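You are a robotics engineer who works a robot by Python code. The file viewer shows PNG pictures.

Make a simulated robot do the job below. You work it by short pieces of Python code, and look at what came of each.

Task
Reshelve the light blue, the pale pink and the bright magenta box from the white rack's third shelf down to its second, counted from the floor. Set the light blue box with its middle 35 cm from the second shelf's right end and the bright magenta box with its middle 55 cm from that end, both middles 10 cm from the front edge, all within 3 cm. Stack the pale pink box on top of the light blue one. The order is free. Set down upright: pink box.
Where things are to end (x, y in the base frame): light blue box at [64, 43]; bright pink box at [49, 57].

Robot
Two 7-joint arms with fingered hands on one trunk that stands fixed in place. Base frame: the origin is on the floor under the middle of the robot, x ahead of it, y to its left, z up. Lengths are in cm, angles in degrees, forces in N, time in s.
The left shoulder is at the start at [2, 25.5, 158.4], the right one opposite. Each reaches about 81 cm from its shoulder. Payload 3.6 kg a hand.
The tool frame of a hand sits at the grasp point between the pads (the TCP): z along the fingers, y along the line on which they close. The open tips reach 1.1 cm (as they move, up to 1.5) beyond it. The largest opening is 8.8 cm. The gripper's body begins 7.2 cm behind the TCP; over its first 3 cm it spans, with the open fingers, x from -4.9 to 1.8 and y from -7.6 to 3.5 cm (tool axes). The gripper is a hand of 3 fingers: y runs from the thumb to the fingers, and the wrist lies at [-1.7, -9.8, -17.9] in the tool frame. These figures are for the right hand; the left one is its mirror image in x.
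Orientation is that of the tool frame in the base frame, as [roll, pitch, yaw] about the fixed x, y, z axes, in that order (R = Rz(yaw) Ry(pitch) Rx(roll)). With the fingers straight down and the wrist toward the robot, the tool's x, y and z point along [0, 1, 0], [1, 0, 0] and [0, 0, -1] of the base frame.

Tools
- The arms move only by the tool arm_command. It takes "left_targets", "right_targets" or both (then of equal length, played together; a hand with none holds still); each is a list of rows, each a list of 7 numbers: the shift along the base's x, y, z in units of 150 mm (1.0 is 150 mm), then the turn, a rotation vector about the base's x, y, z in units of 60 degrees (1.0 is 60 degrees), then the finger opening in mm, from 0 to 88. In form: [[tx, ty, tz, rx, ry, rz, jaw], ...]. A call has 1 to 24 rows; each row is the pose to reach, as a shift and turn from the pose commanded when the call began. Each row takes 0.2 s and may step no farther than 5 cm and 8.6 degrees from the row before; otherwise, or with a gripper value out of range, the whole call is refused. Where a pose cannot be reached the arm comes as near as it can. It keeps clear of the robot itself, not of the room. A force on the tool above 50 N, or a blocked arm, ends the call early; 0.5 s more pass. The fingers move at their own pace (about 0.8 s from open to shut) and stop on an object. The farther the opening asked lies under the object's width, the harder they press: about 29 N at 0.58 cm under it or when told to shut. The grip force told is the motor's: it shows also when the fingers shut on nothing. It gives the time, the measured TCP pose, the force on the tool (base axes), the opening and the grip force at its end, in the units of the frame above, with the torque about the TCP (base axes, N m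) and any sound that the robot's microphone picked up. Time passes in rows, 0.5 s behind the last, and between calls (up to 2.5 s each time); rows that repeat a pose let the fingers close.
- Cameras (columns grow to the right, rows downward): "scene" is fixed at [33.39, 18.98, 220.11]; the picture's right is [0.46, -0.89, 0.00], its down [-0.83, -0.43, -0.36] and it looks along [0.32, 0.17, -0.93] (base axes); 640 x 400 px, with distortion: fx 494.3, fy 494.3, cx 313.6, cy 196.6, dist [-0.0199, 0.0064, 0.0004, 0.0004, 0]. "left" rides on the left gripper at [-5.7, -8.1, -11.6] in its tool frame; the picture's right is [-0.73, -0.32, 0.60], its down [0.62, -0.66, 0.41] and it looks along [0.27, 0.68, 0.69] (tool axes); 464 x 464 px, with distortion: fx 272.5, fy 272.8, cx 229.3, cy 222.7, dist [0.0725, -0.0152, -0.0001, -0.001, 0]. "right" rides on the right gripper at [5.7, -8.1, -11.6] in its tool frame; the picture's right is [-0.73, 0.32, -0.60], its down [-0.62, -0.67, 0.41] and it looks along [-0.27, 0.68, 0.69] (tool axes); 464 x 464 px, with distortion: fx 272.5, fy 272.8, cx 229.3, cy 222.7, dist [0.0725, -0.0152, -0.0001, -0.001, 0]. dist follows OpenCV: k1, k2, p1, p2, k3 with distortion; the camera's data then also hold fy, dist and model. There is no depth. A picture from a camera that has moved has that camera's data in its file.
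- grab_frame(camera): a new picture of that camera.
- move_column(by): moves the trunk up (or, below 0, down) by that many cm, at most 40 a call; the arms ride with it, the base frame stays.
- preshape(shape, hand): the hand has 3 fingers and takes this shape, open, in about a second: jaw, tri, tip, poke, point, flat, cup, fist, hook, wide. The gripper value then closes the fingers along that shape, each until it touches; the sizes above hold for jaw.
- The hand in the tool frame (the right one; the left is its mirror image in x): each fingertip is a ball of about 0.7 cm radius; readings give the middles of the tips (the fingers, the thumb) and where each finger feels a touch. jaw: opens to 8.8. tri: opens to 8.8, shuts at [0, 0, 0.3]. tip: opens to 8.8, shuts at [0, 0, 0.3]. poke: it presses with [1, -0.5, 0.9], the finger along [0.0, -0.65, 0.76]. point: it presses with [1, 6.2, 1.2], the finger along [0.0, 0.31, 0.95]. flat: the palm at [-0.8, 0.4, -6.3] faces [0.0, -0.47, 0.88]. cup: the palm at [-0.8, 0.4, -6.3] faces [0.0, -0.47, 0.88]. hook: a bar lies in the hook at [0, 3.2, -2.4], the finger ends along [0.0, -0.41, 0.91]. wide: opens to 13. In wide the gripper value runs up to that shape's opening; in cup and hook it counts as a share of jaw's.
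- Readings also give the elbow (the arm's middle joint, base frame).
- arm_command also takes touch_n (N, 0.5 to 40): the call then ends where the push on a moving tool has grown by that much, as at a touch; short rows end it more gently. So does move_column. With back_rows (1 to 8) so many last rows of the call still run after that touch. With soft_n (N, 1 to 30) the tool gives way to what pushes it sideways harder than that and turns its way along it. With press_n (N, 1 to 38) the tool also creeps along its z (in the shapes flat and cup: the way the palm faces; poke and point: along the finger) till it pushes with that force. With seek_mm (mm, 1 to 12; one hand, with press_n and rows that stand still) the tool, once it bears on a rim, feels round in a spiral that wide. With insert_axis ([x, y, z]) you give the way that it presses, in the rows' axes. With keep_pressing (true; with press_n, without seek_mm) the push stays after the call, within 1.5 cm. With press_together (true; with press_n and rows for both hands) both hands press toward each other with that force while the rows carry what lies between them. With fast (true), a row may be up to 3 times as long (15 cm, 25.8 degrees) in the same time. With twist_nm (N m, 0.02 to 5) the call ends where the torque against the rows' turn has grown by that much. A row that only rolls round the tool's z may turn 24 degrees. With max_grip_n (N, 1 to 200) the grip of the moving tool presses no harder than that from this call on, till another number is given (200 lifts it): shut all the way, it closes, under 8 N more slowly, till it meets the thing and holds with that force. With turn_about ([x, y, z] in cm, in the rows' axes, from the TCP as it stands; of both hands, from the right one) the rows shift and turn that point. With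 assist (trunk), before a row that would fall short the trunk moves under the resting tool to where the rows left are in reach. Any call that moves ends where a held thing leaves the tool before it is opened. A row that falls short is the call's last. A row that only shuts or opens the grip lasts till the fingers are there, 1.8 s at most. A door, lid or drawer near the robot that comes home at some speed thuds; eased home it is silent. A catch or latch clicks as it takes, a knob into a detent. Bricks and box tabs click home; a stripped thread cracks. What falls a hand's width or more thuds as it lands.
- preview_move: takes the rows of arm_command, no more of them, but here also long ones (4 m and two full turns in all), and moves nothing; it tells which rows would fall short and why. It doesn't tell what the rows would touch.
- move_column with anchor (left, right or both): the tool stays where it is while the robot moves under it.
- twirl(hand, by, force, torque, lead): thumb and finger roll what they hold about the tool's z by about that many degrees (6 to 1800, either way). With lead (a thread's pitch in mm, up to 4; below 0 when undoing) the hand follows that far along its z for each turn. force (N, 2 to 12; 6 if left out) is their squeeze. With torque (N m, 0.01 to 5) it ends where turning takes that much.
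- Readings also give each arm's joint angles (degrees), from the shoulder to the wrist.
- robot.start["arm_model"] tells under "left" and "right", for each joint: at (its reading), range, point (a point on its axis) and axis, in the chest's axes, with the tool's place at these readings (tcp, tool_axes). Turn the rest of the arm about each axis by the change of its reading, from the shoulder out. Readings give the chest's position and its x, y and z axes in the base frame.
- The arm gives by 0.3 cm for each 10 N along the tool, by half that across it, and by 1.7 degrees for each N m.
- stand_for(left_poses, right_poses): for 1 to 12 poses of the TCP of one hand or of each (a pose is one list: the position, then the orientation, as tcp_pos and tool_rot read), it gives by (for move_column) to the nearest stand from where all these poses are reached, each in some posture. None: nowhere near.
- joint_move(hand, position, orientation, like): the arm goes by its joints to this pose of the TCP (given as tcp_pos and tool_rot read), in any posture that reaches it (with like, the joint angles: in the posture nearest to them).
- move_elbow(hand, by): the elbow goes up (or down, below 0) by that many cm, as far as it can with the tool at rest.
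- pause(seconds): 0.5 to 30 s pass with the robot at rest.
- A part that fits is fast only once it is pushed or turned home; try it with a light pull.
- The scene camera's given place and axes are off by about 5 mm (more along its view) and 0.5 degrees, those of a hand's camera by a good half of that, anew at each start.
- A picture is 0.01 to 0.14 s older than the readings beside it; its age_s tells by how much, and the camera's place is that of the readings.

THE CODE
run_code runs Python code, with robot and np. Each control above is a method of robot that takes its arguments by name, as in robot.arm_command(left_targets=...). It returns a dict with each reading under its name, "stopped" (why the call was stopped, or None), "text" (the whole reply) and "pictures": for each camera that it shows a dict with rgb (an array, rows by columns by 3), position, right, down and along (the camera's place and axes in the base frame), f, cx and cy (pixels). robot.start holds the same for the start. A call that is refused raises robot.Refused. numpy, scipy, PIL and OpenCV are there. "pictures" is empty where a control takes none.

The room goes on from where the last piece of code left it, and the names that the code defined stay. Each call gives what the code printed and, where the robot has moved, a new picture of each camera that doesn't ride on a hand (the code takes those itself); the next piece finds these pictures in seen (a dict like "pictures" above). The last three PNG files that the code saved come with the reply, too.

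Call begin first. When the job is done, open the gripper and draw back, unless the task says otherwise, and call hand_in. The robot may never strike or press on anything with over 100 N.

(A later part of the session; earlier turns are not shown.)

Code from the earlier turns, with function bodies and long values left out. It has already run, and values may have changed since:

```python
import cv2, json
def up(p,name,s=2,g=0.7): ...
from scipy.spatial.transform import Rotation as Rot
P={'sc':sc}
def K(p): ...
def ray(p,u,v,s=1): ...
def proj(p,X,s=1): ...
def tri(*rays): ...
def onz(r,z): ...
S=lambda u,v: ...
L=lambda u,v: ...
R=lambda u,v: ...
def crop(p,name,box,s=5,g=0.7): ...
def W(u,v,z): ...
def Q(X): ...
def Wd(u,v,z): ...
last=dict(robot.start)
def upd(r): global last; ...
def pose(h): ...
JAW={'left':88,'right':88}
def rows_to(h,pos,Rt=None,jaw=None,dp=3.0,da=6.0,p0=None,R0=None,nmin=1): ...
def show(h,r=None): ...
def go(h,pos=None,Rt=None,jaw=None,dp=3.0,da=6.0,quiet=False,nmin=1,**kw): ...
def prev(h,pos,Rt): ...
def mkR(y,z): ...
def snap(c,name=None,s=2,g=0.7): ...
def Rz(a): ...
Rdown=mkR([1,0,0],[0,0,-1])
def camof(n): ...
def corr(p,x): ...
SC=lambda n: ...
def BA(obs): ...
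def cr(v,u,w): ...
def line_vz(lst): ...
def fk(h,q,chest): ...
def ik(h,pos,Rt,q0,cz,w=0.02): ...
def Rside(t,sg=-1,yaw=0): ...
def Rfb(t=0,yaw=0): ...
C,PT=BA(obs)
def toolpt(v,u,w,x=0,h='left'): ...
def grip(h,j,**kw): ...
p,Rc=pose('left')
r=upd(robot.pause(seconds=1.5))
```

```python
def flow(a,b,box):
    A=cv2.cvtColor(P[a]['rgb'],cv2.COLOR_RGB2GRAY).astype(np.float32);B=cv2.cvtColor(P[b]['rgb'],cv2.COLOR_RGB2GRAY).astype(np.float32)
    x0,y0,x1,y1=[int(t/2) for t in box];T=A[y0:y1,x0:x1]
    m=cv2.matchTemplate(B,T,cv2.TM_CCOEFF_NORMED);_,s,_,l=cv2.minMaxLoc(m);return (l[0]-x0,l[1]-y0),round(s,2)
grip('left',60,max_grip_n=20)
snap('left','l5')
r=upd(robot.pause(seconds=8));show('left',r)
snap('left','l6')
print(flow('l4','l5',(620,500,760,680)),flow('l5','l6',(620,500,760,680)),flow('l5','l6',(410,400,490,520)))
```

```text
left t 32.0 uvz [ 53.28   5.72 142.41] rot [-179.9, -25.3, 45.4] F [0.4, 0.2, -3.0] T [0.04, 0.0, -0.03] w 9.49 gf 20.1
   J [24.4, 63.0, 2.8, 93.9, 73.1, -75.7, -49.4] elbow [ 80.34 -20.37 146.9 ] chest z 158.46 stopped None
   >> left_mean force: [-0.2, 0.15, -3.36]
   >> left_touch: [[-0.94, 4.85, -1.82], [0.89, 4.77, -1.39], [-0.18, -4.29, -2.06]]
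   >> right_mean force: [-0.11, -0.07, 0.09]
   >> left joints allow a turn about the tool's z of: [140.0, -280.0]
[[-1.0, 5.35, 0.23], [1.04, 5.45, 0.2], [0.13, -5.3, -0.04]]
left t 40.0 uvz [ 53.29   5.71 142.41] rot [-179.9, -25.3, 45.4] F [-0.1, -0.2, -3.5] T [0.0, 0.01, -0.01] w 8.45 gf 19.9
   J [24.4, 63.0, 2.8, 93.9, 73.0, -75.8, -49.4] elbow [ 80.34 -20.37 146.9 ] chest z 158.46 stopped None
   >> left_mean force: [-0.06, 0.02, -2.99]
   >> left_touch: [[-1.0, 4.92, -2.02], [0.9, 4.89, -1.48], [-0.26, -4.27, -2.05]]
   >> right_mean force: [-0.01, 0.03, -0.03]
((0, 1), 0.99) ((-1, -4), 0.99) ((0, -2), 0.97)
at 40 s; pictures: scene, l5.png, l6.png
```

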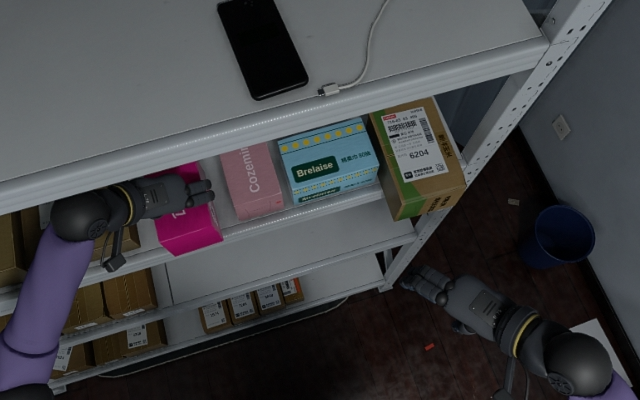

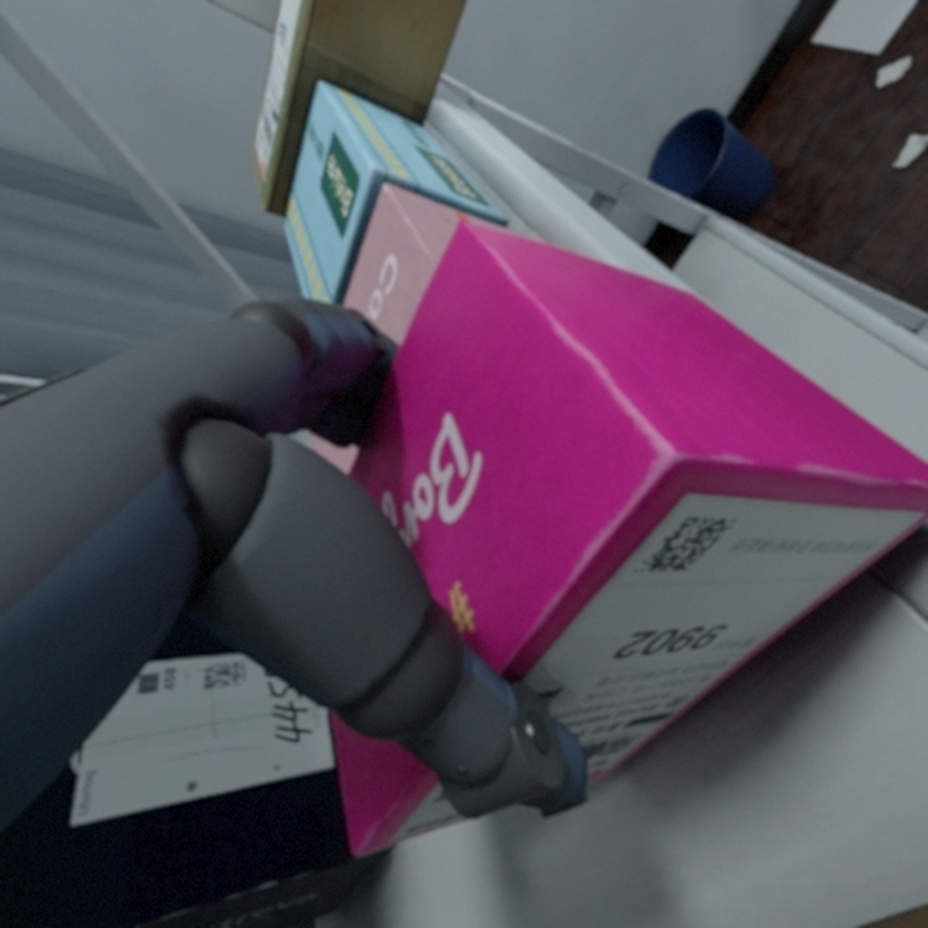

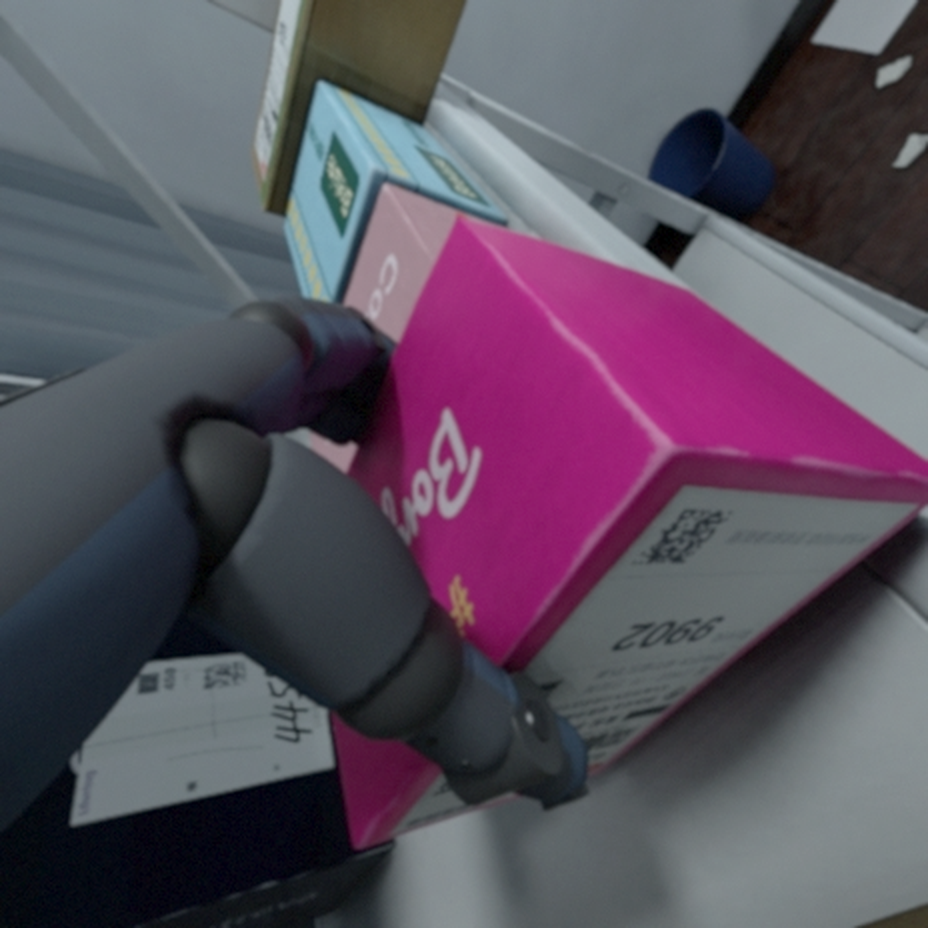

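```python
r=upd(robot.pause(seconds=8));show('left',r);print(last['left_fingertips'])
snap('left','l7')
print(flow('l6','l7',(620,500,760,680)),flow('l6','l7',(410,400,490,520)))
prev('left',W(53.3,-11.5,143),Rside(25))
print(robot.stand_for(left_poses=[[*map(float,W(55,v,z)),*map(float,Rside(25).as_euler('xyz',degrees=True))] for v,z in [(-11,95),(10,95),(10,92)]])['text'])
```

```text
left t 48.0 uvz [ 53.29   5.71 142.41] rot [-179.9, -25.3, 45.4] F [0.4, -0.2, -2.8] T [0.01, 0.02, 0.02] w 8.45 gf 19.7
   J [24.4, 63.0, 2.8, 93.9, 73.0, -75.8, -49.4] elbow [ 80.34 -20.37 146.9 ] chest z 158.46 stopped None
   >> left_mean force: [-0.09, -0.04, -2.96]
   >> left_touch: [[-1.0, 4.91, -1.95], [0.9, 4.93, -1.49], [-0.24, -4.2, -2.12]]
   >> right_mean force: [-0.1, -0.08, -0.03]
[[-1.06, 5.43, 0.13], [0.95, 5.53, 0.09], [0.04, -5.21, -0.05]]
((0, 0), 1.0) ((0, 0), 1.0)
every row is in reach
left fingertips at the last pose, as now bent (base frame): [[39.3, 35.7, 142.5], [40.6, 37.0, 143.4], [32.3, 43.8, 143.0]]
by: -40.0
at 48 s; pictures: scene, l7.png
```

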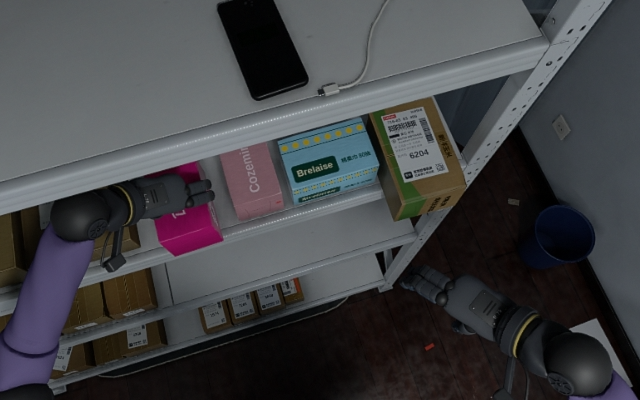

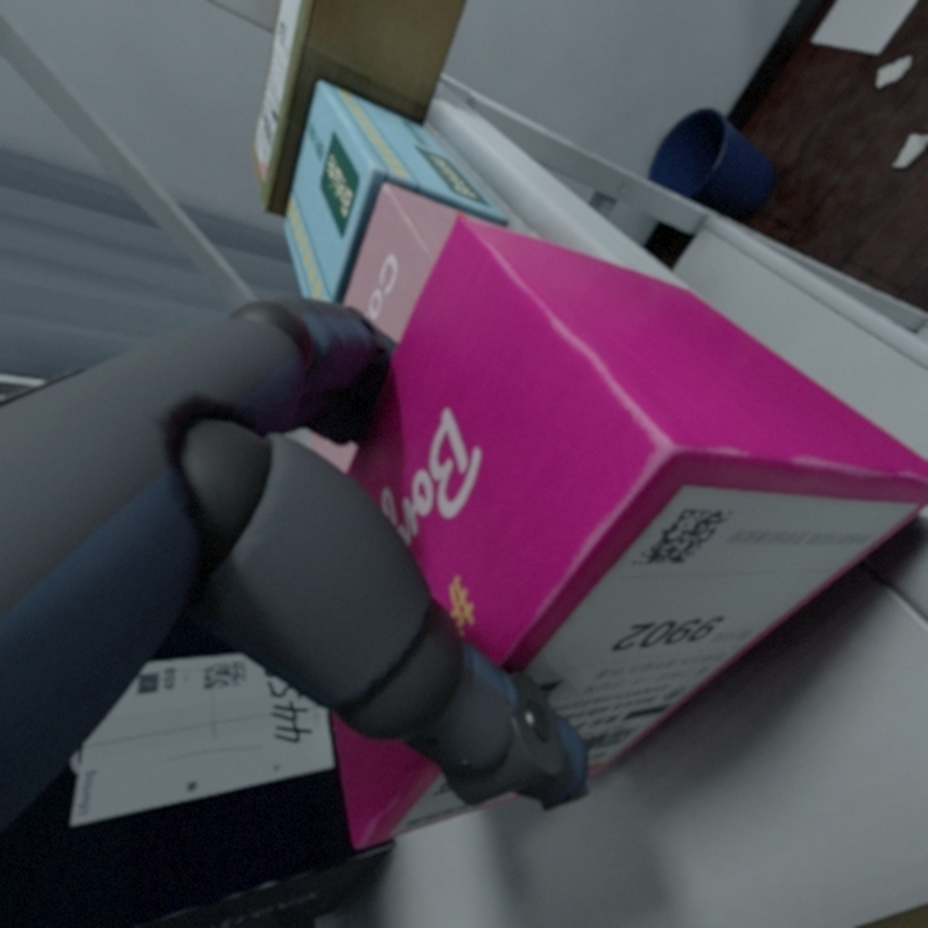

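```python
go('left',W(53.3,1.5,142.8),Rside(25),dp=0.8)
go('left',W(53.3,-11.5,143.2),Rside(25),dp=1.0)
snap('left','l8');snap('right','r6')
print(flow('l7','l8',(620,500,760,680)))
```

```text
left t 49.6 uvz [ 53.29   1.5  142.95] rot [-179.6, -24.8, 45.2] F [0.2, -0.9, -3.5] T [0.03, 0.0, -0.02] w 8.45 gf 19.9
   J [14.6, 64.6, 10.3, 105.0, 73.2, -76.6, -41.9] elbow [ 82.63 -21.35 146.64] chest z 158.46 stopped None
   >> left_touch: [[-1.04, 4.9, -1.98], [0.95, 4.89, -1.49], [-0.22, -4.22, -2.1]]
   >> left joints allow a turn about the tool's z of: [160.0, -290.0]
   err [-0.01  0.    0.15] 0.4
left t 52.7 uvz [ 53.24 -11.78 143.06] rot [179.5, -25.0, 45.8] F [-0.1, -0.1, -3.0] T [0.01, 0.02, 0.01] w 8.45 gf 20.2
   J [-4.6, 57.8, 28.6, 135.5, 68.3, -85.1, -24.1] elbow [ 85.07 -26.01 142.94] chest z 158.28 stopped None
   >> left_touch: [[-1.06, 4.89, -1.95], [0.92, 4.94, -1.5], [-0.19, -4.18, -2.05]]
   >> left joints allow a turn about the tool's z of: [200.0, -20.0]
   err [-0.06 -0.28 -0.14] 0.5
((-270, 121), 0.5)
at 53 s; pictures: scene, l8.png, r6.png
```

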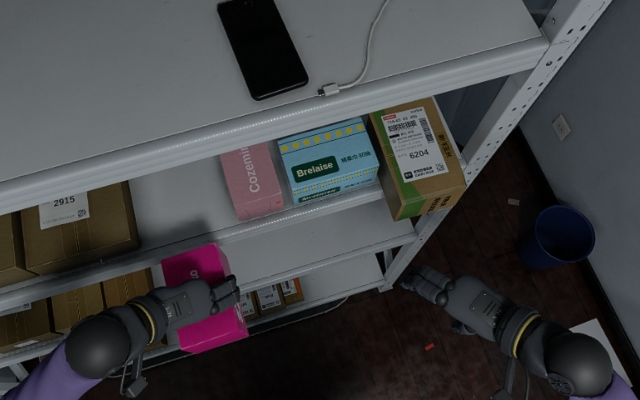

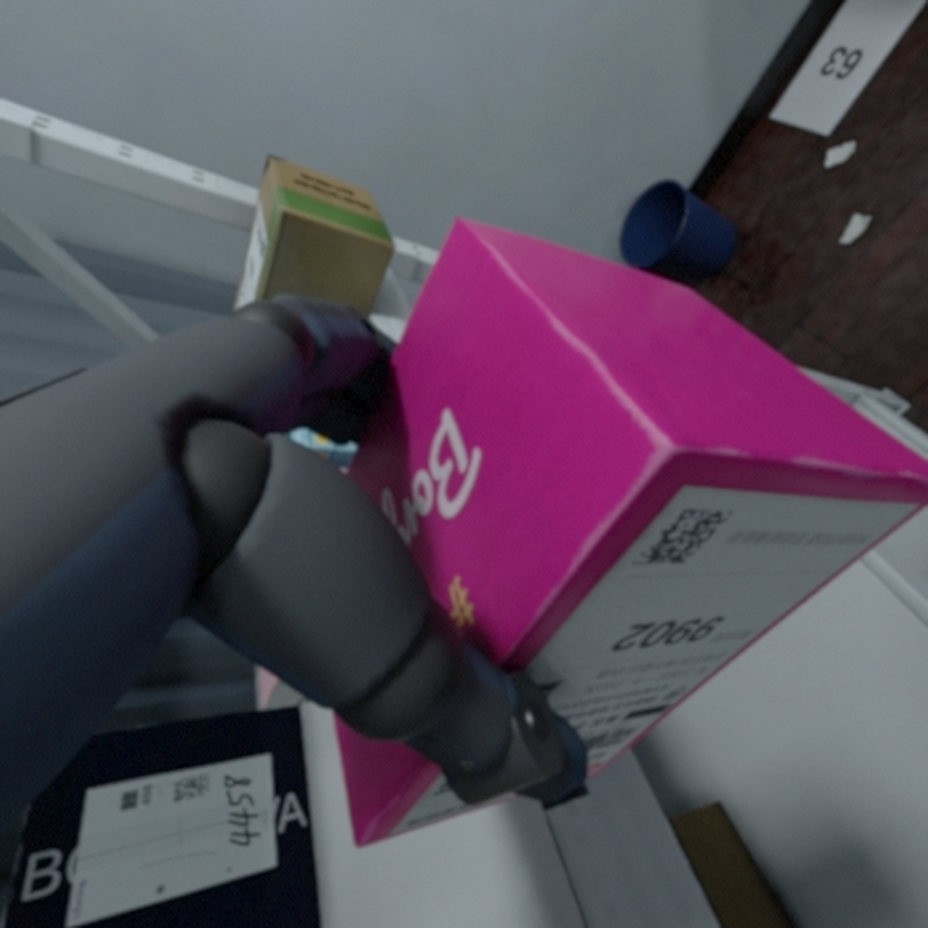

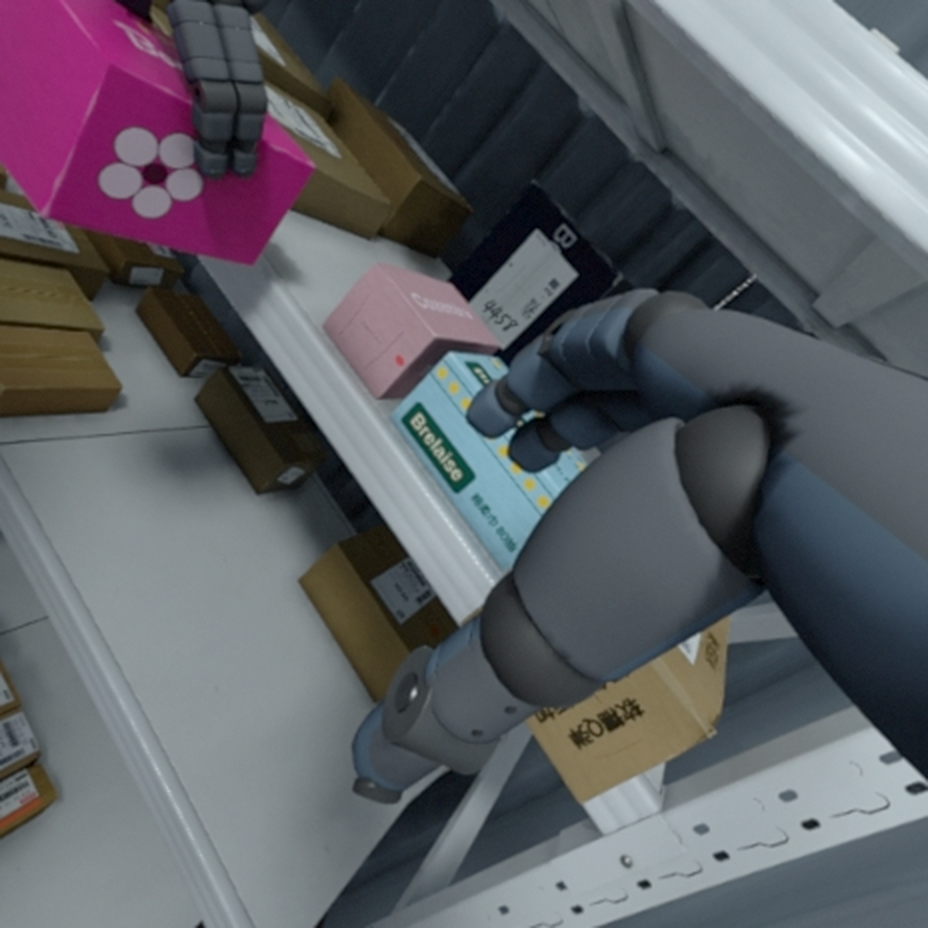

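```python
def col(by,**kw):
    r=upd(robot.move_column(by=by,**kw));show('left',r);show('right');print(last['chest position'],last['chest axes'],last['trunk travel left (down, up)']);return r
r=col(-12)
if not r['stopped'] and Q(pose('left')[0])[1]<-10.5: r=col(-12)
```

```text
left t 54.8 uvz [ 53.27 -11.68 131.16] rot [179.6, -25.0, 45.4] F [-0.4, 0.4, -2.3] T [0.05, -0.02, -0.02] w 8.45 gf 20.0
   J [-8.0, 61.0, 30.7, 135.9, 69.9, -82.0, -22.6] elbow [ 86.18 -25.31 132.33] chest z 146.23 stopped None
   >> left_touch: [[-1.03, 4.94, -2.0], [0.89, 4.9, -1.52], [-0.21, -4.16, -1.98]]
right t 54.8 uvz [ 20.09 -23.89 136.22] rot [159.9, -0.1, 165.1] F [-0.4, 0.2, -0.1] T [-0.03, -0.03, -0.02] w 8.77 gf 0.0
   J [69.6, 8.0, -50.6, 80.3, 76.8, -64.4, -17.7] elbow [  8.32 -62.32 136.8 ] chest z 146.23 stopped None
[0.51, 0.22, 146.23] [[1.0, 0.0, -0.0077], [0.0, 1.0, -0.0014], [0.0077, 0.0014, 1.0]] [-60.5, 15.2]
left t 56.8 uvz [ 53.19 -11.66 119.14] rot [179.6, -25.0, 45.4] F [-0.6, -0.2, -2.8] T [0.03, -0.01, -0.04] w 8.45 gf 20.0
   J [-9.7, 60.3, 33.7, 137.4, 70.4, -82.1, -22.7] elbow [ 86.09 -25.46 120.35] chest z 134.31 stopped None
   >> left_touch: [[-0.98, 4.89, -2.02], [0.95, 4.89, -1.49], [-0.2, -4.2, -1.99]]
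right t 56.8 uvz [ 20.06 -23.87 124.26] rot [159.9, -0.1, 165.1] F [0.3, -1.1, 0.0] T [0.0, 0.0, 0.03] w 8.77 gf 0.1
   J [65.8, 4.6, -43.0, 82.8, 69.9, -70.7, -17.9] elbow [  9.37 -61.27 122.85] chest z 134.31 stopped None
[1.39, 0.22, 134.31] [[0.9995, 0.0, -0.03], [0.0, 1.0, -0.0013], [0.03, 0.0013, 0.9995]] [-48.5, 27.2]
at 57 s; pictures: scene
```

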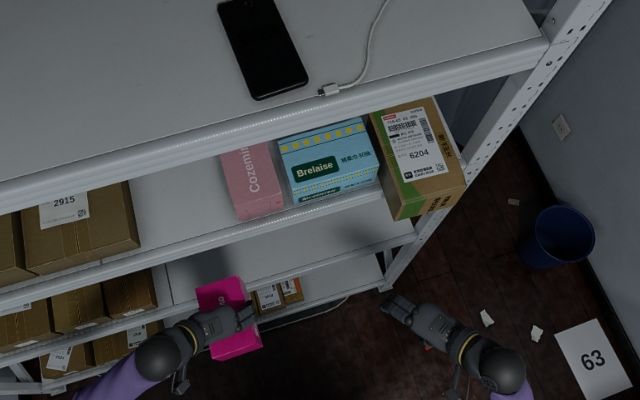

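```python
go('left',W(54.5,-9,119),Rside(25),dp=1.0)
r=col(-11)
if not r['stopped']: r=col(-9)
snap('left','l9');snap('right','r7')
```

```text
left t 57.8 uvz [ 54.52  -8.96 118.86] rot [179.5, -24.9, 45.6] F [0.1, -1.1, -3.9] T [0.0, 0.0, 0.01] w 8.45 gf 19.9
   J [-10.2, 59.7, 35.7, 131.8, 72.3, -81.5, -29.0] elbow [ 86.12 -25.9  119.88] chest z 134.3 stopped None
   >> left_touch: [[-1.04, 4.91, -2.0], [0.93, 4.92, -1.5], [-0.26, -4.22, -2.06]]
   >> left joints allow a turn about the tool's z of: [200.0, -40.0]
   err [ 0.02  0.04 -0.14] 0.5
left t 59.7 uvz [ 54.62  -9.04 108.04] rot [-179.9, -24.9, 45.3] F [-0.5, 0.0, -2.3] T [0.01, 0.0, -0.04] w 8.45 gf 19.3
   J [-9.8, 57.1, 40.6, 134.8, 73.2, -84.8, -29.8] elbow [ 85.36 -25.53 108.11] chest z 123.44 stopped None
   >> left_touch: [[-0.92, 4.9, -2.04], [0.89, 4.87, -1.5], [-0.15, -4.17, -1.99]]
right t 59.7 uvz [ 20.11 -23.95 113.16] rot [159.9, 0.0, 165.1] F [-0.9, -0.4, -0.8] T [0.03, 0.0, -0.04] w 8.77 gf 0.0
   J [65.7, 4.2, -40.9, 88.5, 66.6, -73.6, -15.0] elbow [  8.68 -60.42 110.23] chest z 123.44 stopped None
[3.35, 0.27, 123.44] [[0.9969, -0.0001, -0.0789], [0.0, 1.0, -0.0014], [0.0789, 0.0014, 0.9969]] [-37.5, 38.2]
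left t 61.4 uvz [54.69 -9.13 99.03] rot [-179.9, -24.9, 45.3] F [0.0, 0.8, -2.2] T [0.01, -0.02, -0.02] w 8.45 gf 20.1
   J [-10.3, 53.8, 47.8, 138.6, 75.5, -87.6, -30.8] elbow [ 84.12 -25.8   97.74] chest z 114.23 stopped None
   >> left_touch: [[-1.04, 4.84, -1.98], [0.87, 4.91, -1.51], [-0.23, -4.11, -2.03]]
right t 61.4 uvz [ 20.   -23.99 104.45] rot [159.9, 0.0, 165.1] F [0.4, 0.7, 0.4] T [0.0, 0.02, -0.01] w 8.77 gf 0.1
   J [68.1, 5.5, -41.7, 95.2, 65.1, -74.7, -10.0] elbow [  6.46 -59.22 100.58] chest z 114.23 stopped None
[5.9, 0.1, 114.23] [[0.9895, -0.0002, -0.1447], [0.0, 1.0, -0.0013], [0.1447, 0.0013, 0.9895]] [-28.5, 47.2]
at 61 s; pictures: scene, l9.png, r7.png
```

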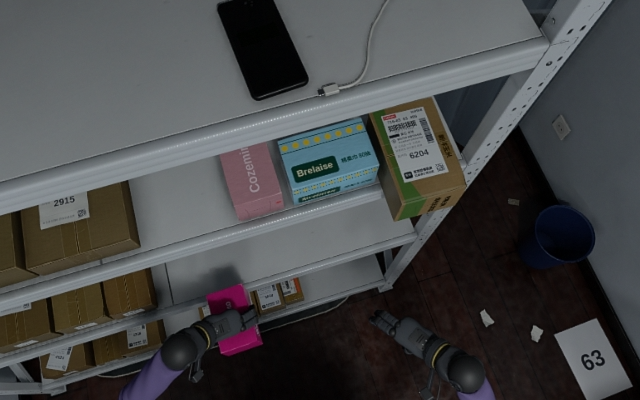

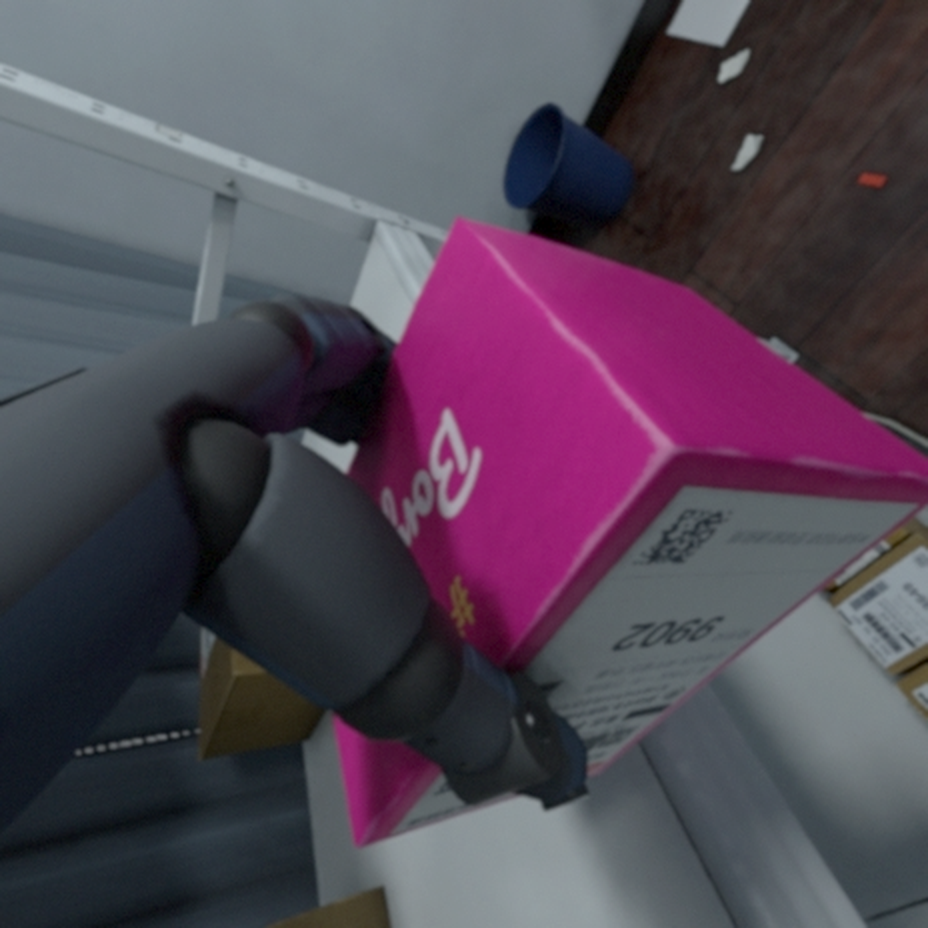

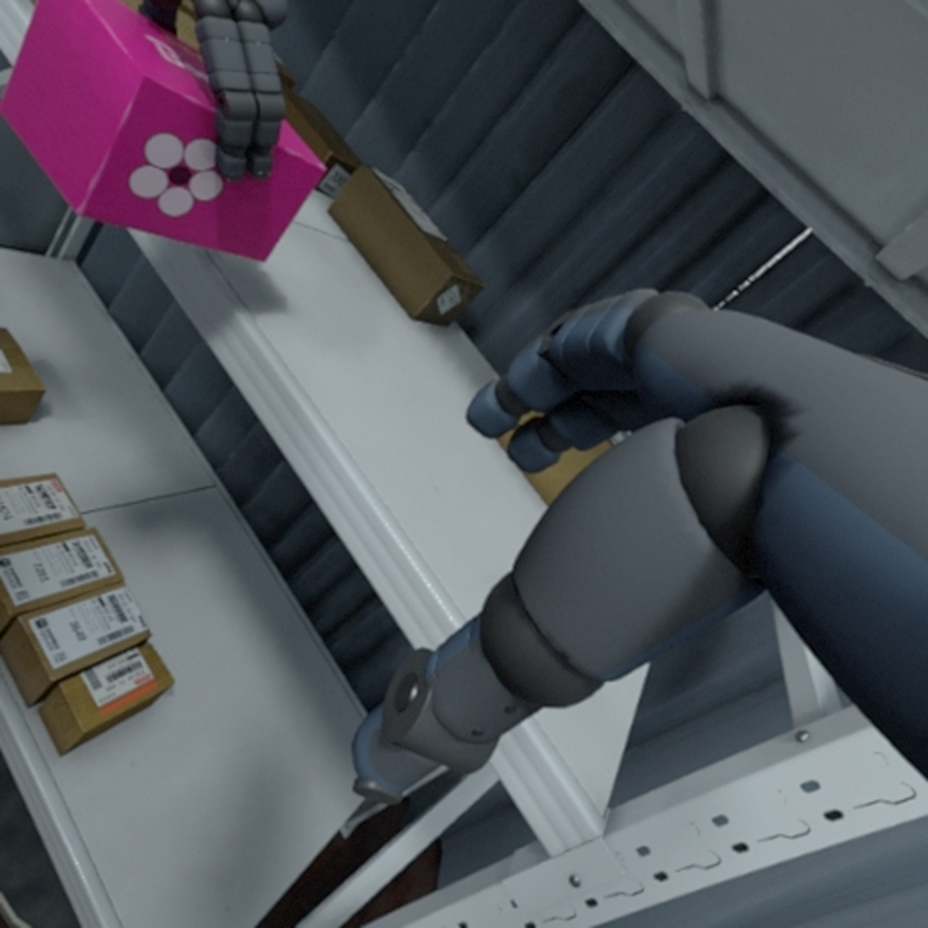

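```python
print('c2d',[x if i else Q(x) for i,x in enumerate(tri(cr('r7',413,318),cr('r1',329,331),cr('r2',298,434),cr('r4',257,494)))])
print('board edge line',line_vz([('r7',208,252),('r7',440,580),('l9',640,745),('l9',730,910),('sc',436,764),('sc',1030,583),('r3',0,572),('r3',245,660)]))
for z in [85,86]:
  print(z,[Q(onz(cr('r7',*uv),z)) for uv in [(650,663),(607,812)]],[Q(onz(cr('r3',*uv),z)) for uv in [(330,478),(258,655)]],Q(onz(cr('l9',378,222),z)))
print('lip bottom',line_vz([('r7',130,235),('r7',410,645),('r7',550,853),('l9',712,680),('l9',862,925),('r3',0,608),('r3',235,686)]))
print(Q([64,43,0]),Q([49,57,0]))
```

```text
c2d [array([53.96, 32.72, 85.91]), array([0.01, 0.2 , 0.22, 0.41])]
board edge line (array([ 0.95, 85.56]), array([-0.12,  0.06, -0.07,  0.08, -0.42,  0.24,  0.07,  0.16]))
85 [array([-0.13, 26.13, 85.  ]), array([-0.18,  2.29, 85.  ])] [array([-1.4 , 36.16, 85.  ]), array([ 0.05,  2.19, 85.  ])] [-1.87  0.33 85.  ]
86 [array([ 0.58, 23.8 , 86.  ]), array([ 0.54,  0.84, 86.  ])] [array([-1.06, 35.26, 86.  ]), array([ 0.37,  1.75, 86.  ])] [ 1.03 -0.56 86.  ]
lip bottom (array([-0.73, 80.76]), array([ 0.04,  0.12, -0.13,  0.17, -0.23,  0.  ,  0.02]))
[35.3  10.08  0.  ] [55.81  9.48  0.  ]
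at 61 s; pictures: none, as the robot has not moved
```

```python
go('left',W(55.8,0,96.5),Rside(25),dp=1.0)
go('left',W(55.8,9.5,95.3),Rside(25),dp=1.0)
snap('left','l9');snap('right','r7')
```

```text
left t 64.5 uvz [55.73  0.21 96.26] rot [-180.0, -25.1, 45.5] F [-0.6, -0.2, -3.8] T [0.04, 0.01, -0.02] w 8.45 gf 19.9
   J [-6.5, 58.0, 39.7, 118.1, 75.3, -78.7, -45.2] elbow [ 83.64 -23.8   98.94] chest z 114.21 stopped None
   >> left_touch: [[-0.97, 4.92, -2.04], [0.92, 4.87, -1.53], [-0.2, -4.22, -1.99]]
   >> left joints allow a turn about the tool's z of: [180.0, -320.0]
   err [-0.07  0.21 -0.24] 0.2
left t 67.1 uvz [55.72  9.56 95.43] rot [-180.0, -25.1, 45.5] F [1.0, -0.1, -3.0] T [-0.01, 0.05, -0.01] w 8.45 gf 19.7
   J [9.4, 68.2, 19.6, 93.9, 82.1, -69.1, -57.0] elbow [ 82.08 -19.26 103.59] chest z 114.21 stopped None
   >> left_touch: [[-1.03, 4.9, -1.95], [0.88, 4.86, -1.51], [-0.16, -4.19, -2.06]]
   >> left joints allow a turn about the tool's z of: [140.0, -290.0]
   err [-0.08  0.06  0.13] 0.2
at 67 s; pictures: scene, l9.png, r7.png
```

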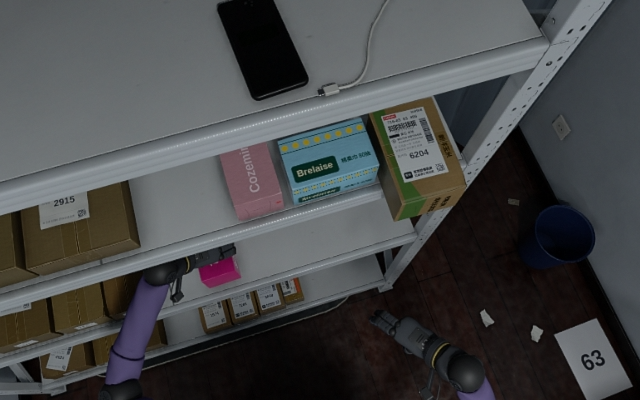

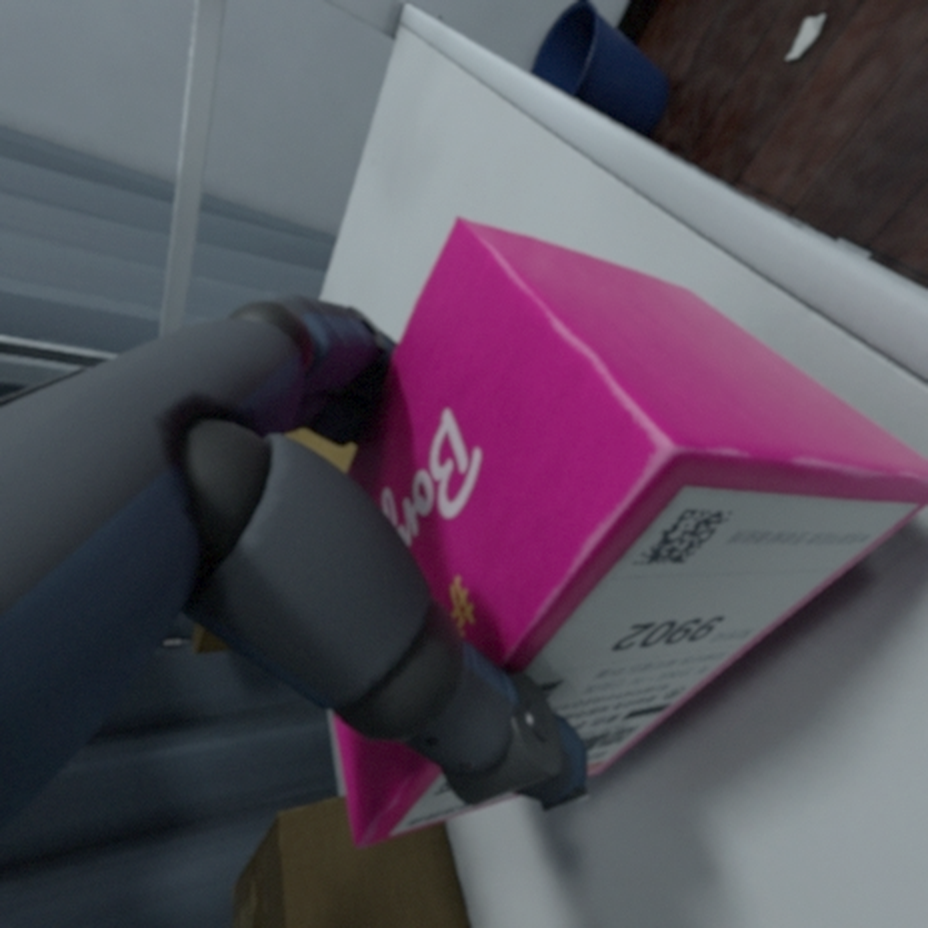

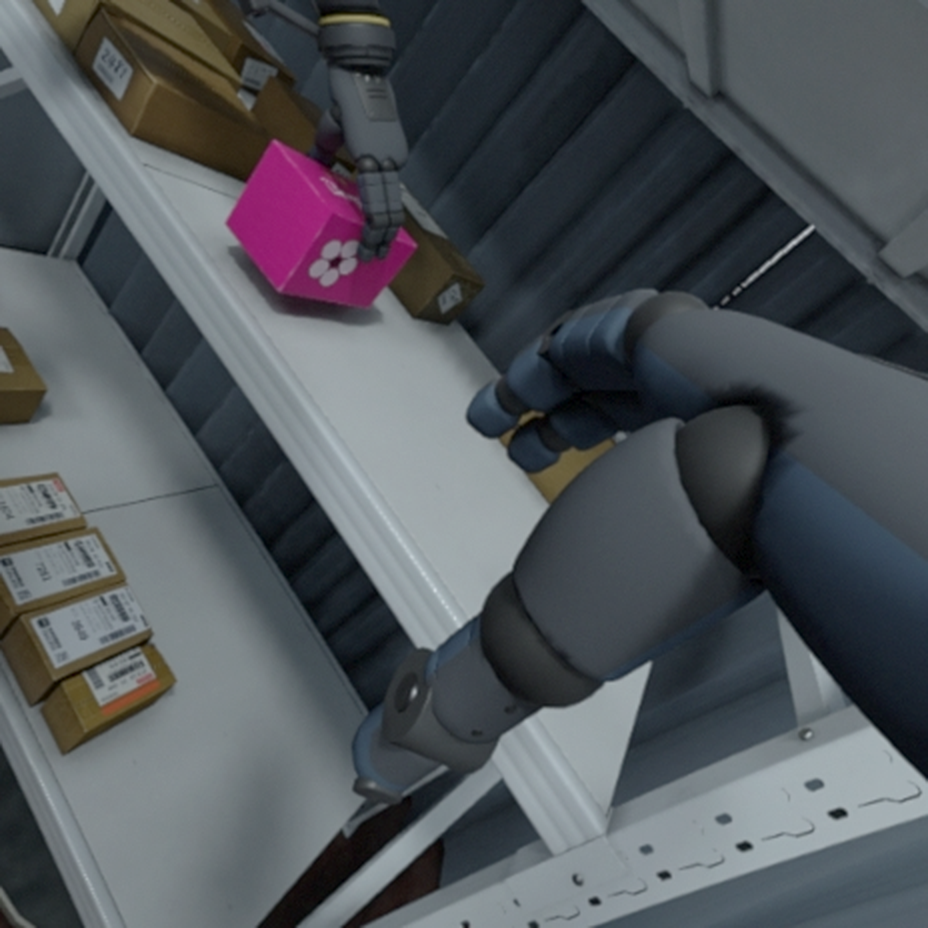

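```python
r=go('left',W(55.8,9.5,92.0),Rside(25),dp=0.2,touch_n=3.5)
r=upd(robot.pause(seconds=1));show('left',r)
```

```text
left t 70.8 uvz [55.78  9.47 93.  ] rot [-179.9, -25.0, 44.8] F [0.7, -0.4, -3.0] T [0.03, 0.01, 0.0] w 8.45 gf 19.7
   J [7.5, 65.9, 19.4, 93.3, 80.9, -67.3, -59.3] elbow [ 81.32 -20.01 102.17] chest z 114.2 stopped stopped in row 16 (left hand): the force on the tool changed by as much as was asked; the commanded pose now lies on the row's line, as far along as the tool got
   >> left_touch: [[-0.98, 4.86, -2.0], [0.9, 4.92, -1.5], [-0.15, -4.18, -1.95]]
   >> left joints allow a turn about the tool's z of: [140.0, -290.0]
   >> stopped in row 16 (left hand): the force on the tool changed by as much as was asked; the commanded pose now lies on the row's line, as far along as the tool got
   err [-0.02 -0.03  1.  ] 0.5
left t 71.8 uvz [55.76  9.46 93.03] rot [179.9, -24.9, 44.9] F [0.5, -0.1, -1.3] T [0.07, 0.06, 0.0] w 8.45 gf 19.6
   J [7.5, 65.8, 19.5, 93.2, 81.2, -67.3, -59.4] elbow [ 81.32 -20.01 102.17] chest z 114.21 stopped None
   >> left_mean force: [-0.26, 0.4, -2.14]
   >> left_touch: [[-0.91, 4.93, -2.02], [0.93, 4.96, -1.56], [-0.2, -4.18, -1.95]]
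   >> right_mean force: [0.11, 0.13, -0.17]
at 72 s; pictures: scene
```

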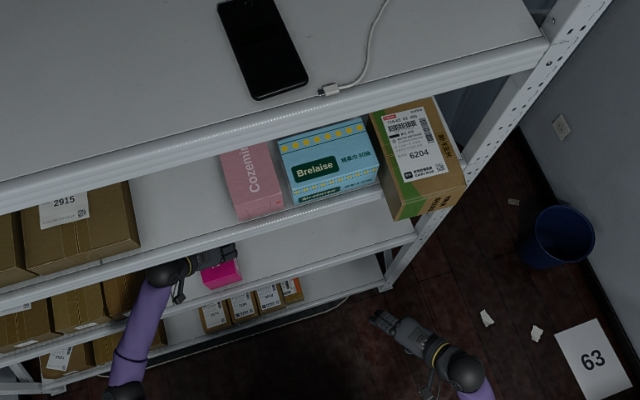

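```python
def nudge(h,d,n=2,**kw):
    r=upd(robot.arm_command(**{h+'_targets':[[*[float(x) for x in np.array(d)*min(1,i/n)/15],0,0,0,JAW[h]] for i in range(1,n+4)]},**kw));show(h,r);return r
nudge('left',[0,0,-0.2])
print(last['left_mean force'])
if last['left_mean force'][2]<-0.8: nudge('left',[0,0,-0.15])
```

```text
left t 72.8 uvz [55.65  9.39 92.95] rot [179.9, -24.9, 45.1] F [0.4, -0.8, 2.8] T [0.13, 0.17, 0.05] w 8.46 gf 20.0
   J [7.7, 65.8, 19.2, 93.1, 81.1, -67.2, -59.3] elbow [ 81.32 -20.01 102.17] chest z 114.21 stopped None
   >> left_mean force: [0.46, -0.26, 2.99]
   >> left_touch: [[-0.97, 4.93, -2.03], [0.86, 4.9, -1.43], [-0.24, -4.15, -2.01]]
   >> right_mean force: [0.0, -0.14, 0.25]
   >> left joints allow a turn about the tool's z of: [140.0, -290.0]
[0.46, -0.26, 2.99]
at 73 s; pictures: scene
```

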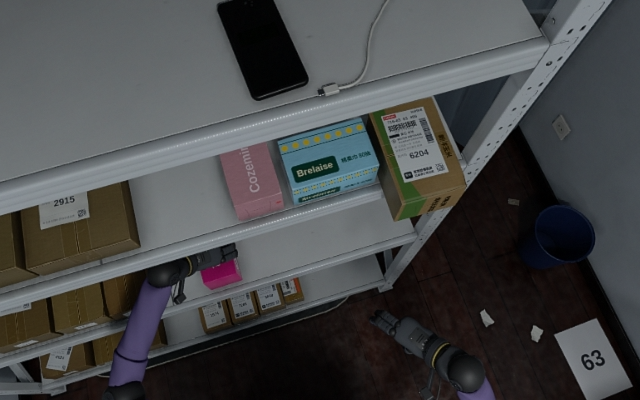

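```python
grip('left',105)
grip('left',125)
go('left',W(55.6,9.0,97),Rside(25),dp=1.0)
go('left',W(54,-8,100),Rside(25),dp=2.0)
snap('left','l10');snap('right','r8')
```

```text
left t 75.4 uvz [55.63  9.43 92.98] rot [179.9, -24.8, 45.1] F [0.5, -0.7, 0.1] T [-0.03, -0.02, -0.03] w 10.57 gf 0.1
   J [7.9, 65.9, 19.1, 93.0, 81.2, -67.3, -59.2] elbow [ 81.43 -19.52 102.36] chest z 114.21 stopped None
   >> left_mean force: [0.29, -0.31, 0.04]
   >> left_touch: [[-1.01, 5.07, -2.43], -, -]
   >> right_mean force: [0.05, 0.15, 0.1]
   >> left joints allow a turn about the tool's z of: [140.0, -290.0]
[[-1.01, 6.05, -0.11], [0.97, 5.94, -0.07], [0.05, -5.96, -0.37]]
left t 76.8 uvz [55.65  9.43 92.97] rot [179.9, -24.8, 45.1] F [-0.2, -0.4, 0.4] T [0.04, 0.0, 0.02] w 12.6 gf 0.0
   J [7.9, 65.9, 19.1, 93.0, 81.2, -67.3, -59.2] elbow [ 81.43 -19.52 102.36] chest z 114.21 stopped None
   >> left_mean force: [0.19, -0.31, 0.04]
   >> right_mean force: [-0.09, 0.0, 0.15]
   >> left joints allow a turn about the tool's z of: [140.0, -290.0]
[[-1.07, 7.04, -0.86], [1.05, 6.97, -0.9], [-0.03, -7.0, -1.13]]
left t 78.2 uvz [55.62  8.94 96.8 ] rot [179.9, -24.9, 45.1] F [0.5, 0.0, -0.8] T [-0.02, -0.01, 0.0] w 12.6 gf 0.0
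   J [8.9, 68.8, 21.5, 95.2, 82.8, -70.9, -56.0] elbow [ 81.67 -19.24 103.9 ] chest z 114.21 stopped None
   >> left joints allow a turn about the tool's z of: [140.0, -290.0]
   err [ 0.02 -0.06 -0.2 ] 0.3
left t 80.6 uvz [54.01 -8.05 99.79] rot [179.9, -25.0, 45.6] F [-0.4, 1.3, 0.2] T [-0.01, -0.02, 0.0] w 12.6 gf 0.0
   J [-7.4, 56.1, 45.5, 136.2, 75.7, -87.4, -30.1] elbow [ 83.72 -24.45  98.14] chest z 114.21 stopped None
   >> left joints allow a turn about the tool's z of: [210.0, -20.0]
   err [ 0.01 -0.05 -0.21] 0.3
at 81 s; pictures: scene, l10.png, r8.png
```

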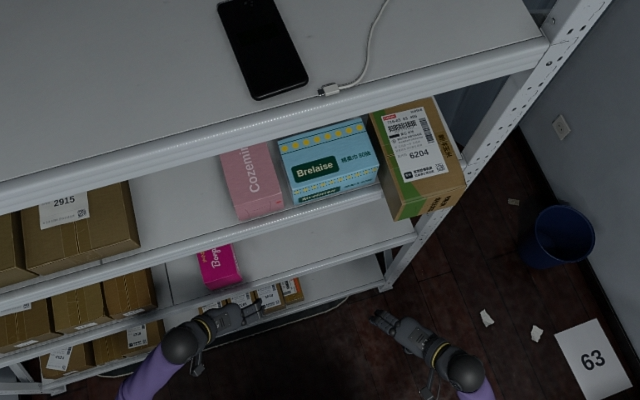

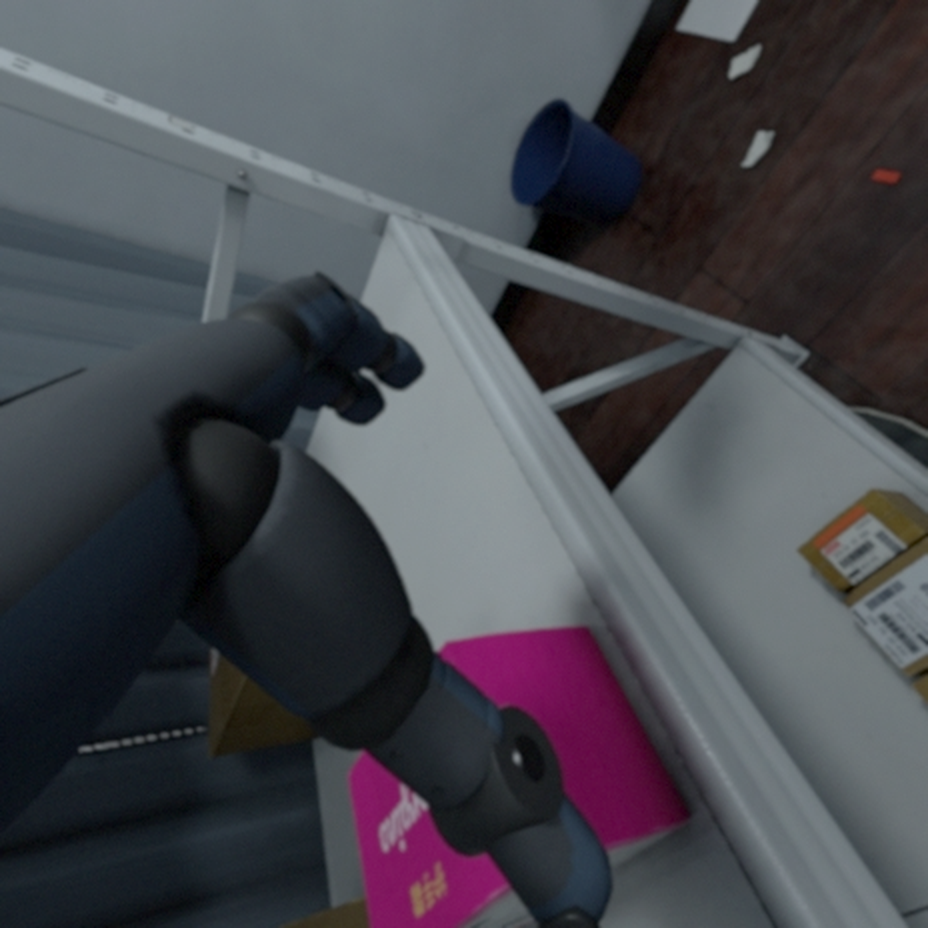

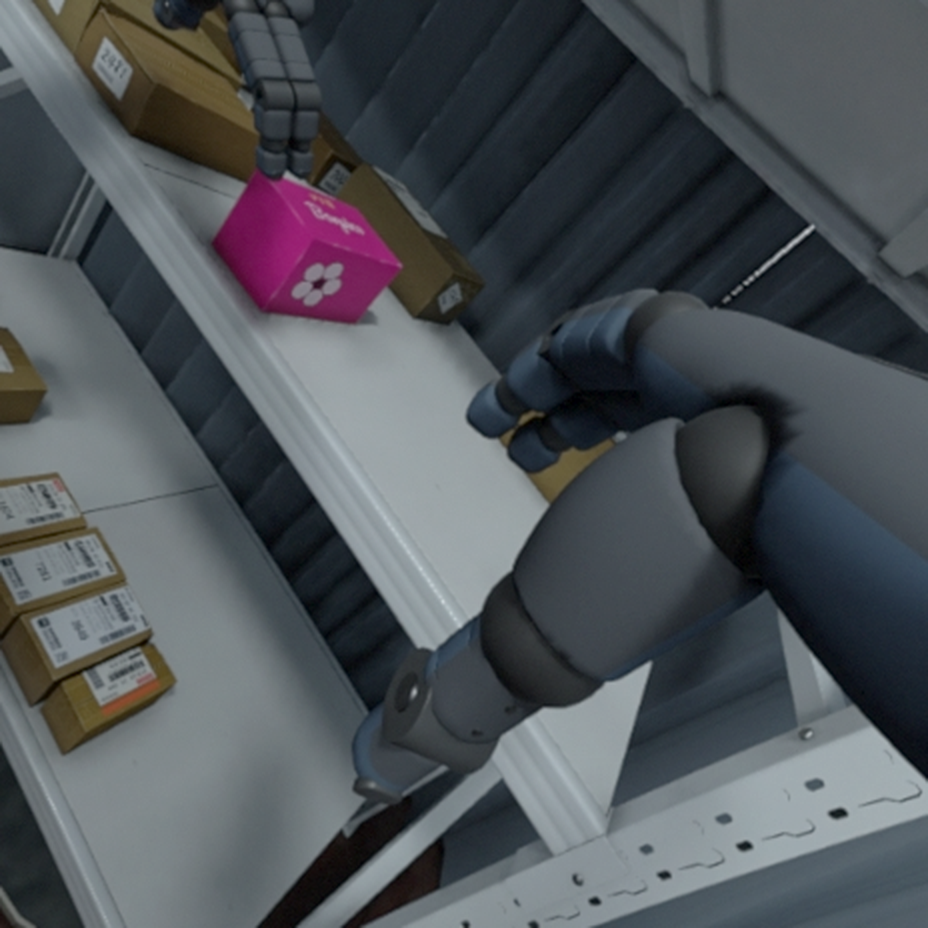

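```python
print([Q(onz(cr('r8',*uv),85.7)) for uv in [(212,243),(264,312),(356,323)]],[Q(onz(cr('l10',*uv),85.7)) for uv in [(587,627),(691,816)]])
go('left',W(44,-11,101),Rside(25),dp=2.0)
r=col(22)
if not r['stopped']: r=col(22)
```

```text
[array([59.72,  2.25, 85.7 ]), array([50.74,  2.45, 85.7 ]), array([51.09, 16.77, 85.7 ])] [array([50.87,  2.14, 85.7 ]), array([59.75,  1.91, 85.7 ])]
left t 82.5 uvz [ 43.95 -10.89 101.15] rot [179.9, -25.2, 45.0] F [-0.2, 0.7, -0.6] T [0.01, -0.02, -0.01] w 12.6 gf 0.1
   J [6.9, 95.9, 8.7, 138.5, 71.3, -55.2, 4.4] elbow [ 82.64 -18.21 117.53] chest z 114.28 stopped None
   >> left joints allow a turn about the tool's z of: [210.0, -10.0]
   err [-0.05  0.11  0.15] 0.4
left t 85.7 uvz [ 44.08 -10.81 123.16] rot [179.9, -25.2, 45.0] F [-0.2, 0.7, 0.2] T [0.03, -0.03, 0.0] w 12.6 gf 0.0
   J [-14.5, 115.6, 12.3, 129.3, 72.9, -35.3, 10.9] elbow [ 81.47 -20.86 148.86] chest z 136.15 stopped None
right t 85.7 uvz [ 19.9  -23.88 126.07] rot [160.0, 0.0, 165.2] F [0.7, 0.0, 0.1] T [0.01, 0.0, -0.01] w 8.77 gf 0.2
   J [64.8, 3.3, -41.0, 82.3, 68.4, -72.3, -18.9] elbow [  9.7  -61.14 124.24] chest z 136.15 stopped None
[1.26, 0.14, 136.15] [[0.9997, 0.0, -0.0254], [0.0, 1.0, -0.0012], [0.0254, 0.0012, 0.9997]] [-50.5, 25.2]
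left t 89.0 uvz [ 44.03 -10.93 145.15] rot [179.9, -25.2, 45.0] F [-0.5, 1.7, 0.6] T [0.0, -0.02, 0.01] w 12.6 gf 0.1
   J [-17.3, 118.9, 11.6, 127.7, 73.0, -31.9, 12.3] elbow [ 81.02 -21.48 172.2 ] chest z 158.31 stopped None
right t 89.0 uvz [ 19.88 -23.75 147.9 ] rot [160.0, 0.0, 165.2] F [0.6, 0.1, 0.0] T [-0.03, 0.01, -0.01] w 8.77 gf 0.1
   J [63.1, 1.6, -38.8, 79.5, 67.2, -73.3, -21.5] elbow [ 11.31 -61.08 146.46] chest z 158.31 stopped None
[0.54, 0.2, 158.31] [[1.0, 0.0, -0.0028], [0.0, 1.0, -0.0012], [0.0028, 0.0012, 1.0]] [-72.5, 3.2]
at 89 s; pictures: scene
```

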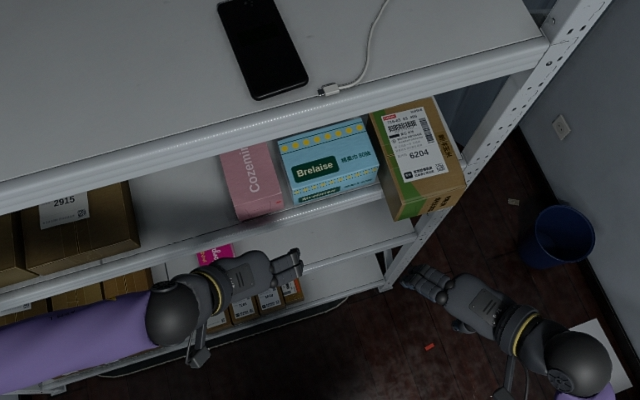

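```python
go('right',W(0,-30,150),Rz(78)*Rot.from_euler('y',-18,degrees=True)*Rdown)
r=upd(robot.move_elbow(hand='left',by=-20));show('left',r)
prev('left',W(28,-12,146),Rfb(15))
```

```text
right t 91.0 uvz [ -0.04 -30.19 150.37] rot [161.8, -0.1, 168.1] F [-0.6, 0.1, 0.6] T [0.01, 0.03, 0.0] w 8.77 gf 0.0
   J [76.0, 11.6, -28.4, 48.2, 82.3, -86.7, -53.2] elbow [  5.9  -64.24 153.38] chest z 158.31 stopped None
   >> right joints allow a turn about the tool's z of: [160.0, -10.0]
   err [-0.04 -0.19  0.37] 0.2
left t 93.2 uvz [ 44.1  -10.85 145.25] rot [-180.0, -25.2, 45.0] F [0.5, 1.1, -0.3] T [-0.01, -0.01, -0.02] w 12.6 gf 0.1
   J [-63.2, 99.8, 69.2, 127.8, 70.8, -55.4, 1.3] elbow [ 82.88 -18.95 160.85] chest z 158.38 stopped None
   >> left hand out of reach, approached as far as the arm can: row 1
left hand would fall short: row 11 (row 11: joint 1, 2 at its end (1 is at the shoulder); short by 1.7 cm and 9.0 degrees; another posture of the arm reaches the last pose; with assist the robot looks for a place from which the rows are in reach)
left fingertips at the last pose, as now bent (base frame): [[59.0, 26.1, 148.6], [57.5, 27.5, 148.6], [48.7, 17.1, 145.2]]
at 93 s; pictures: scene
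```

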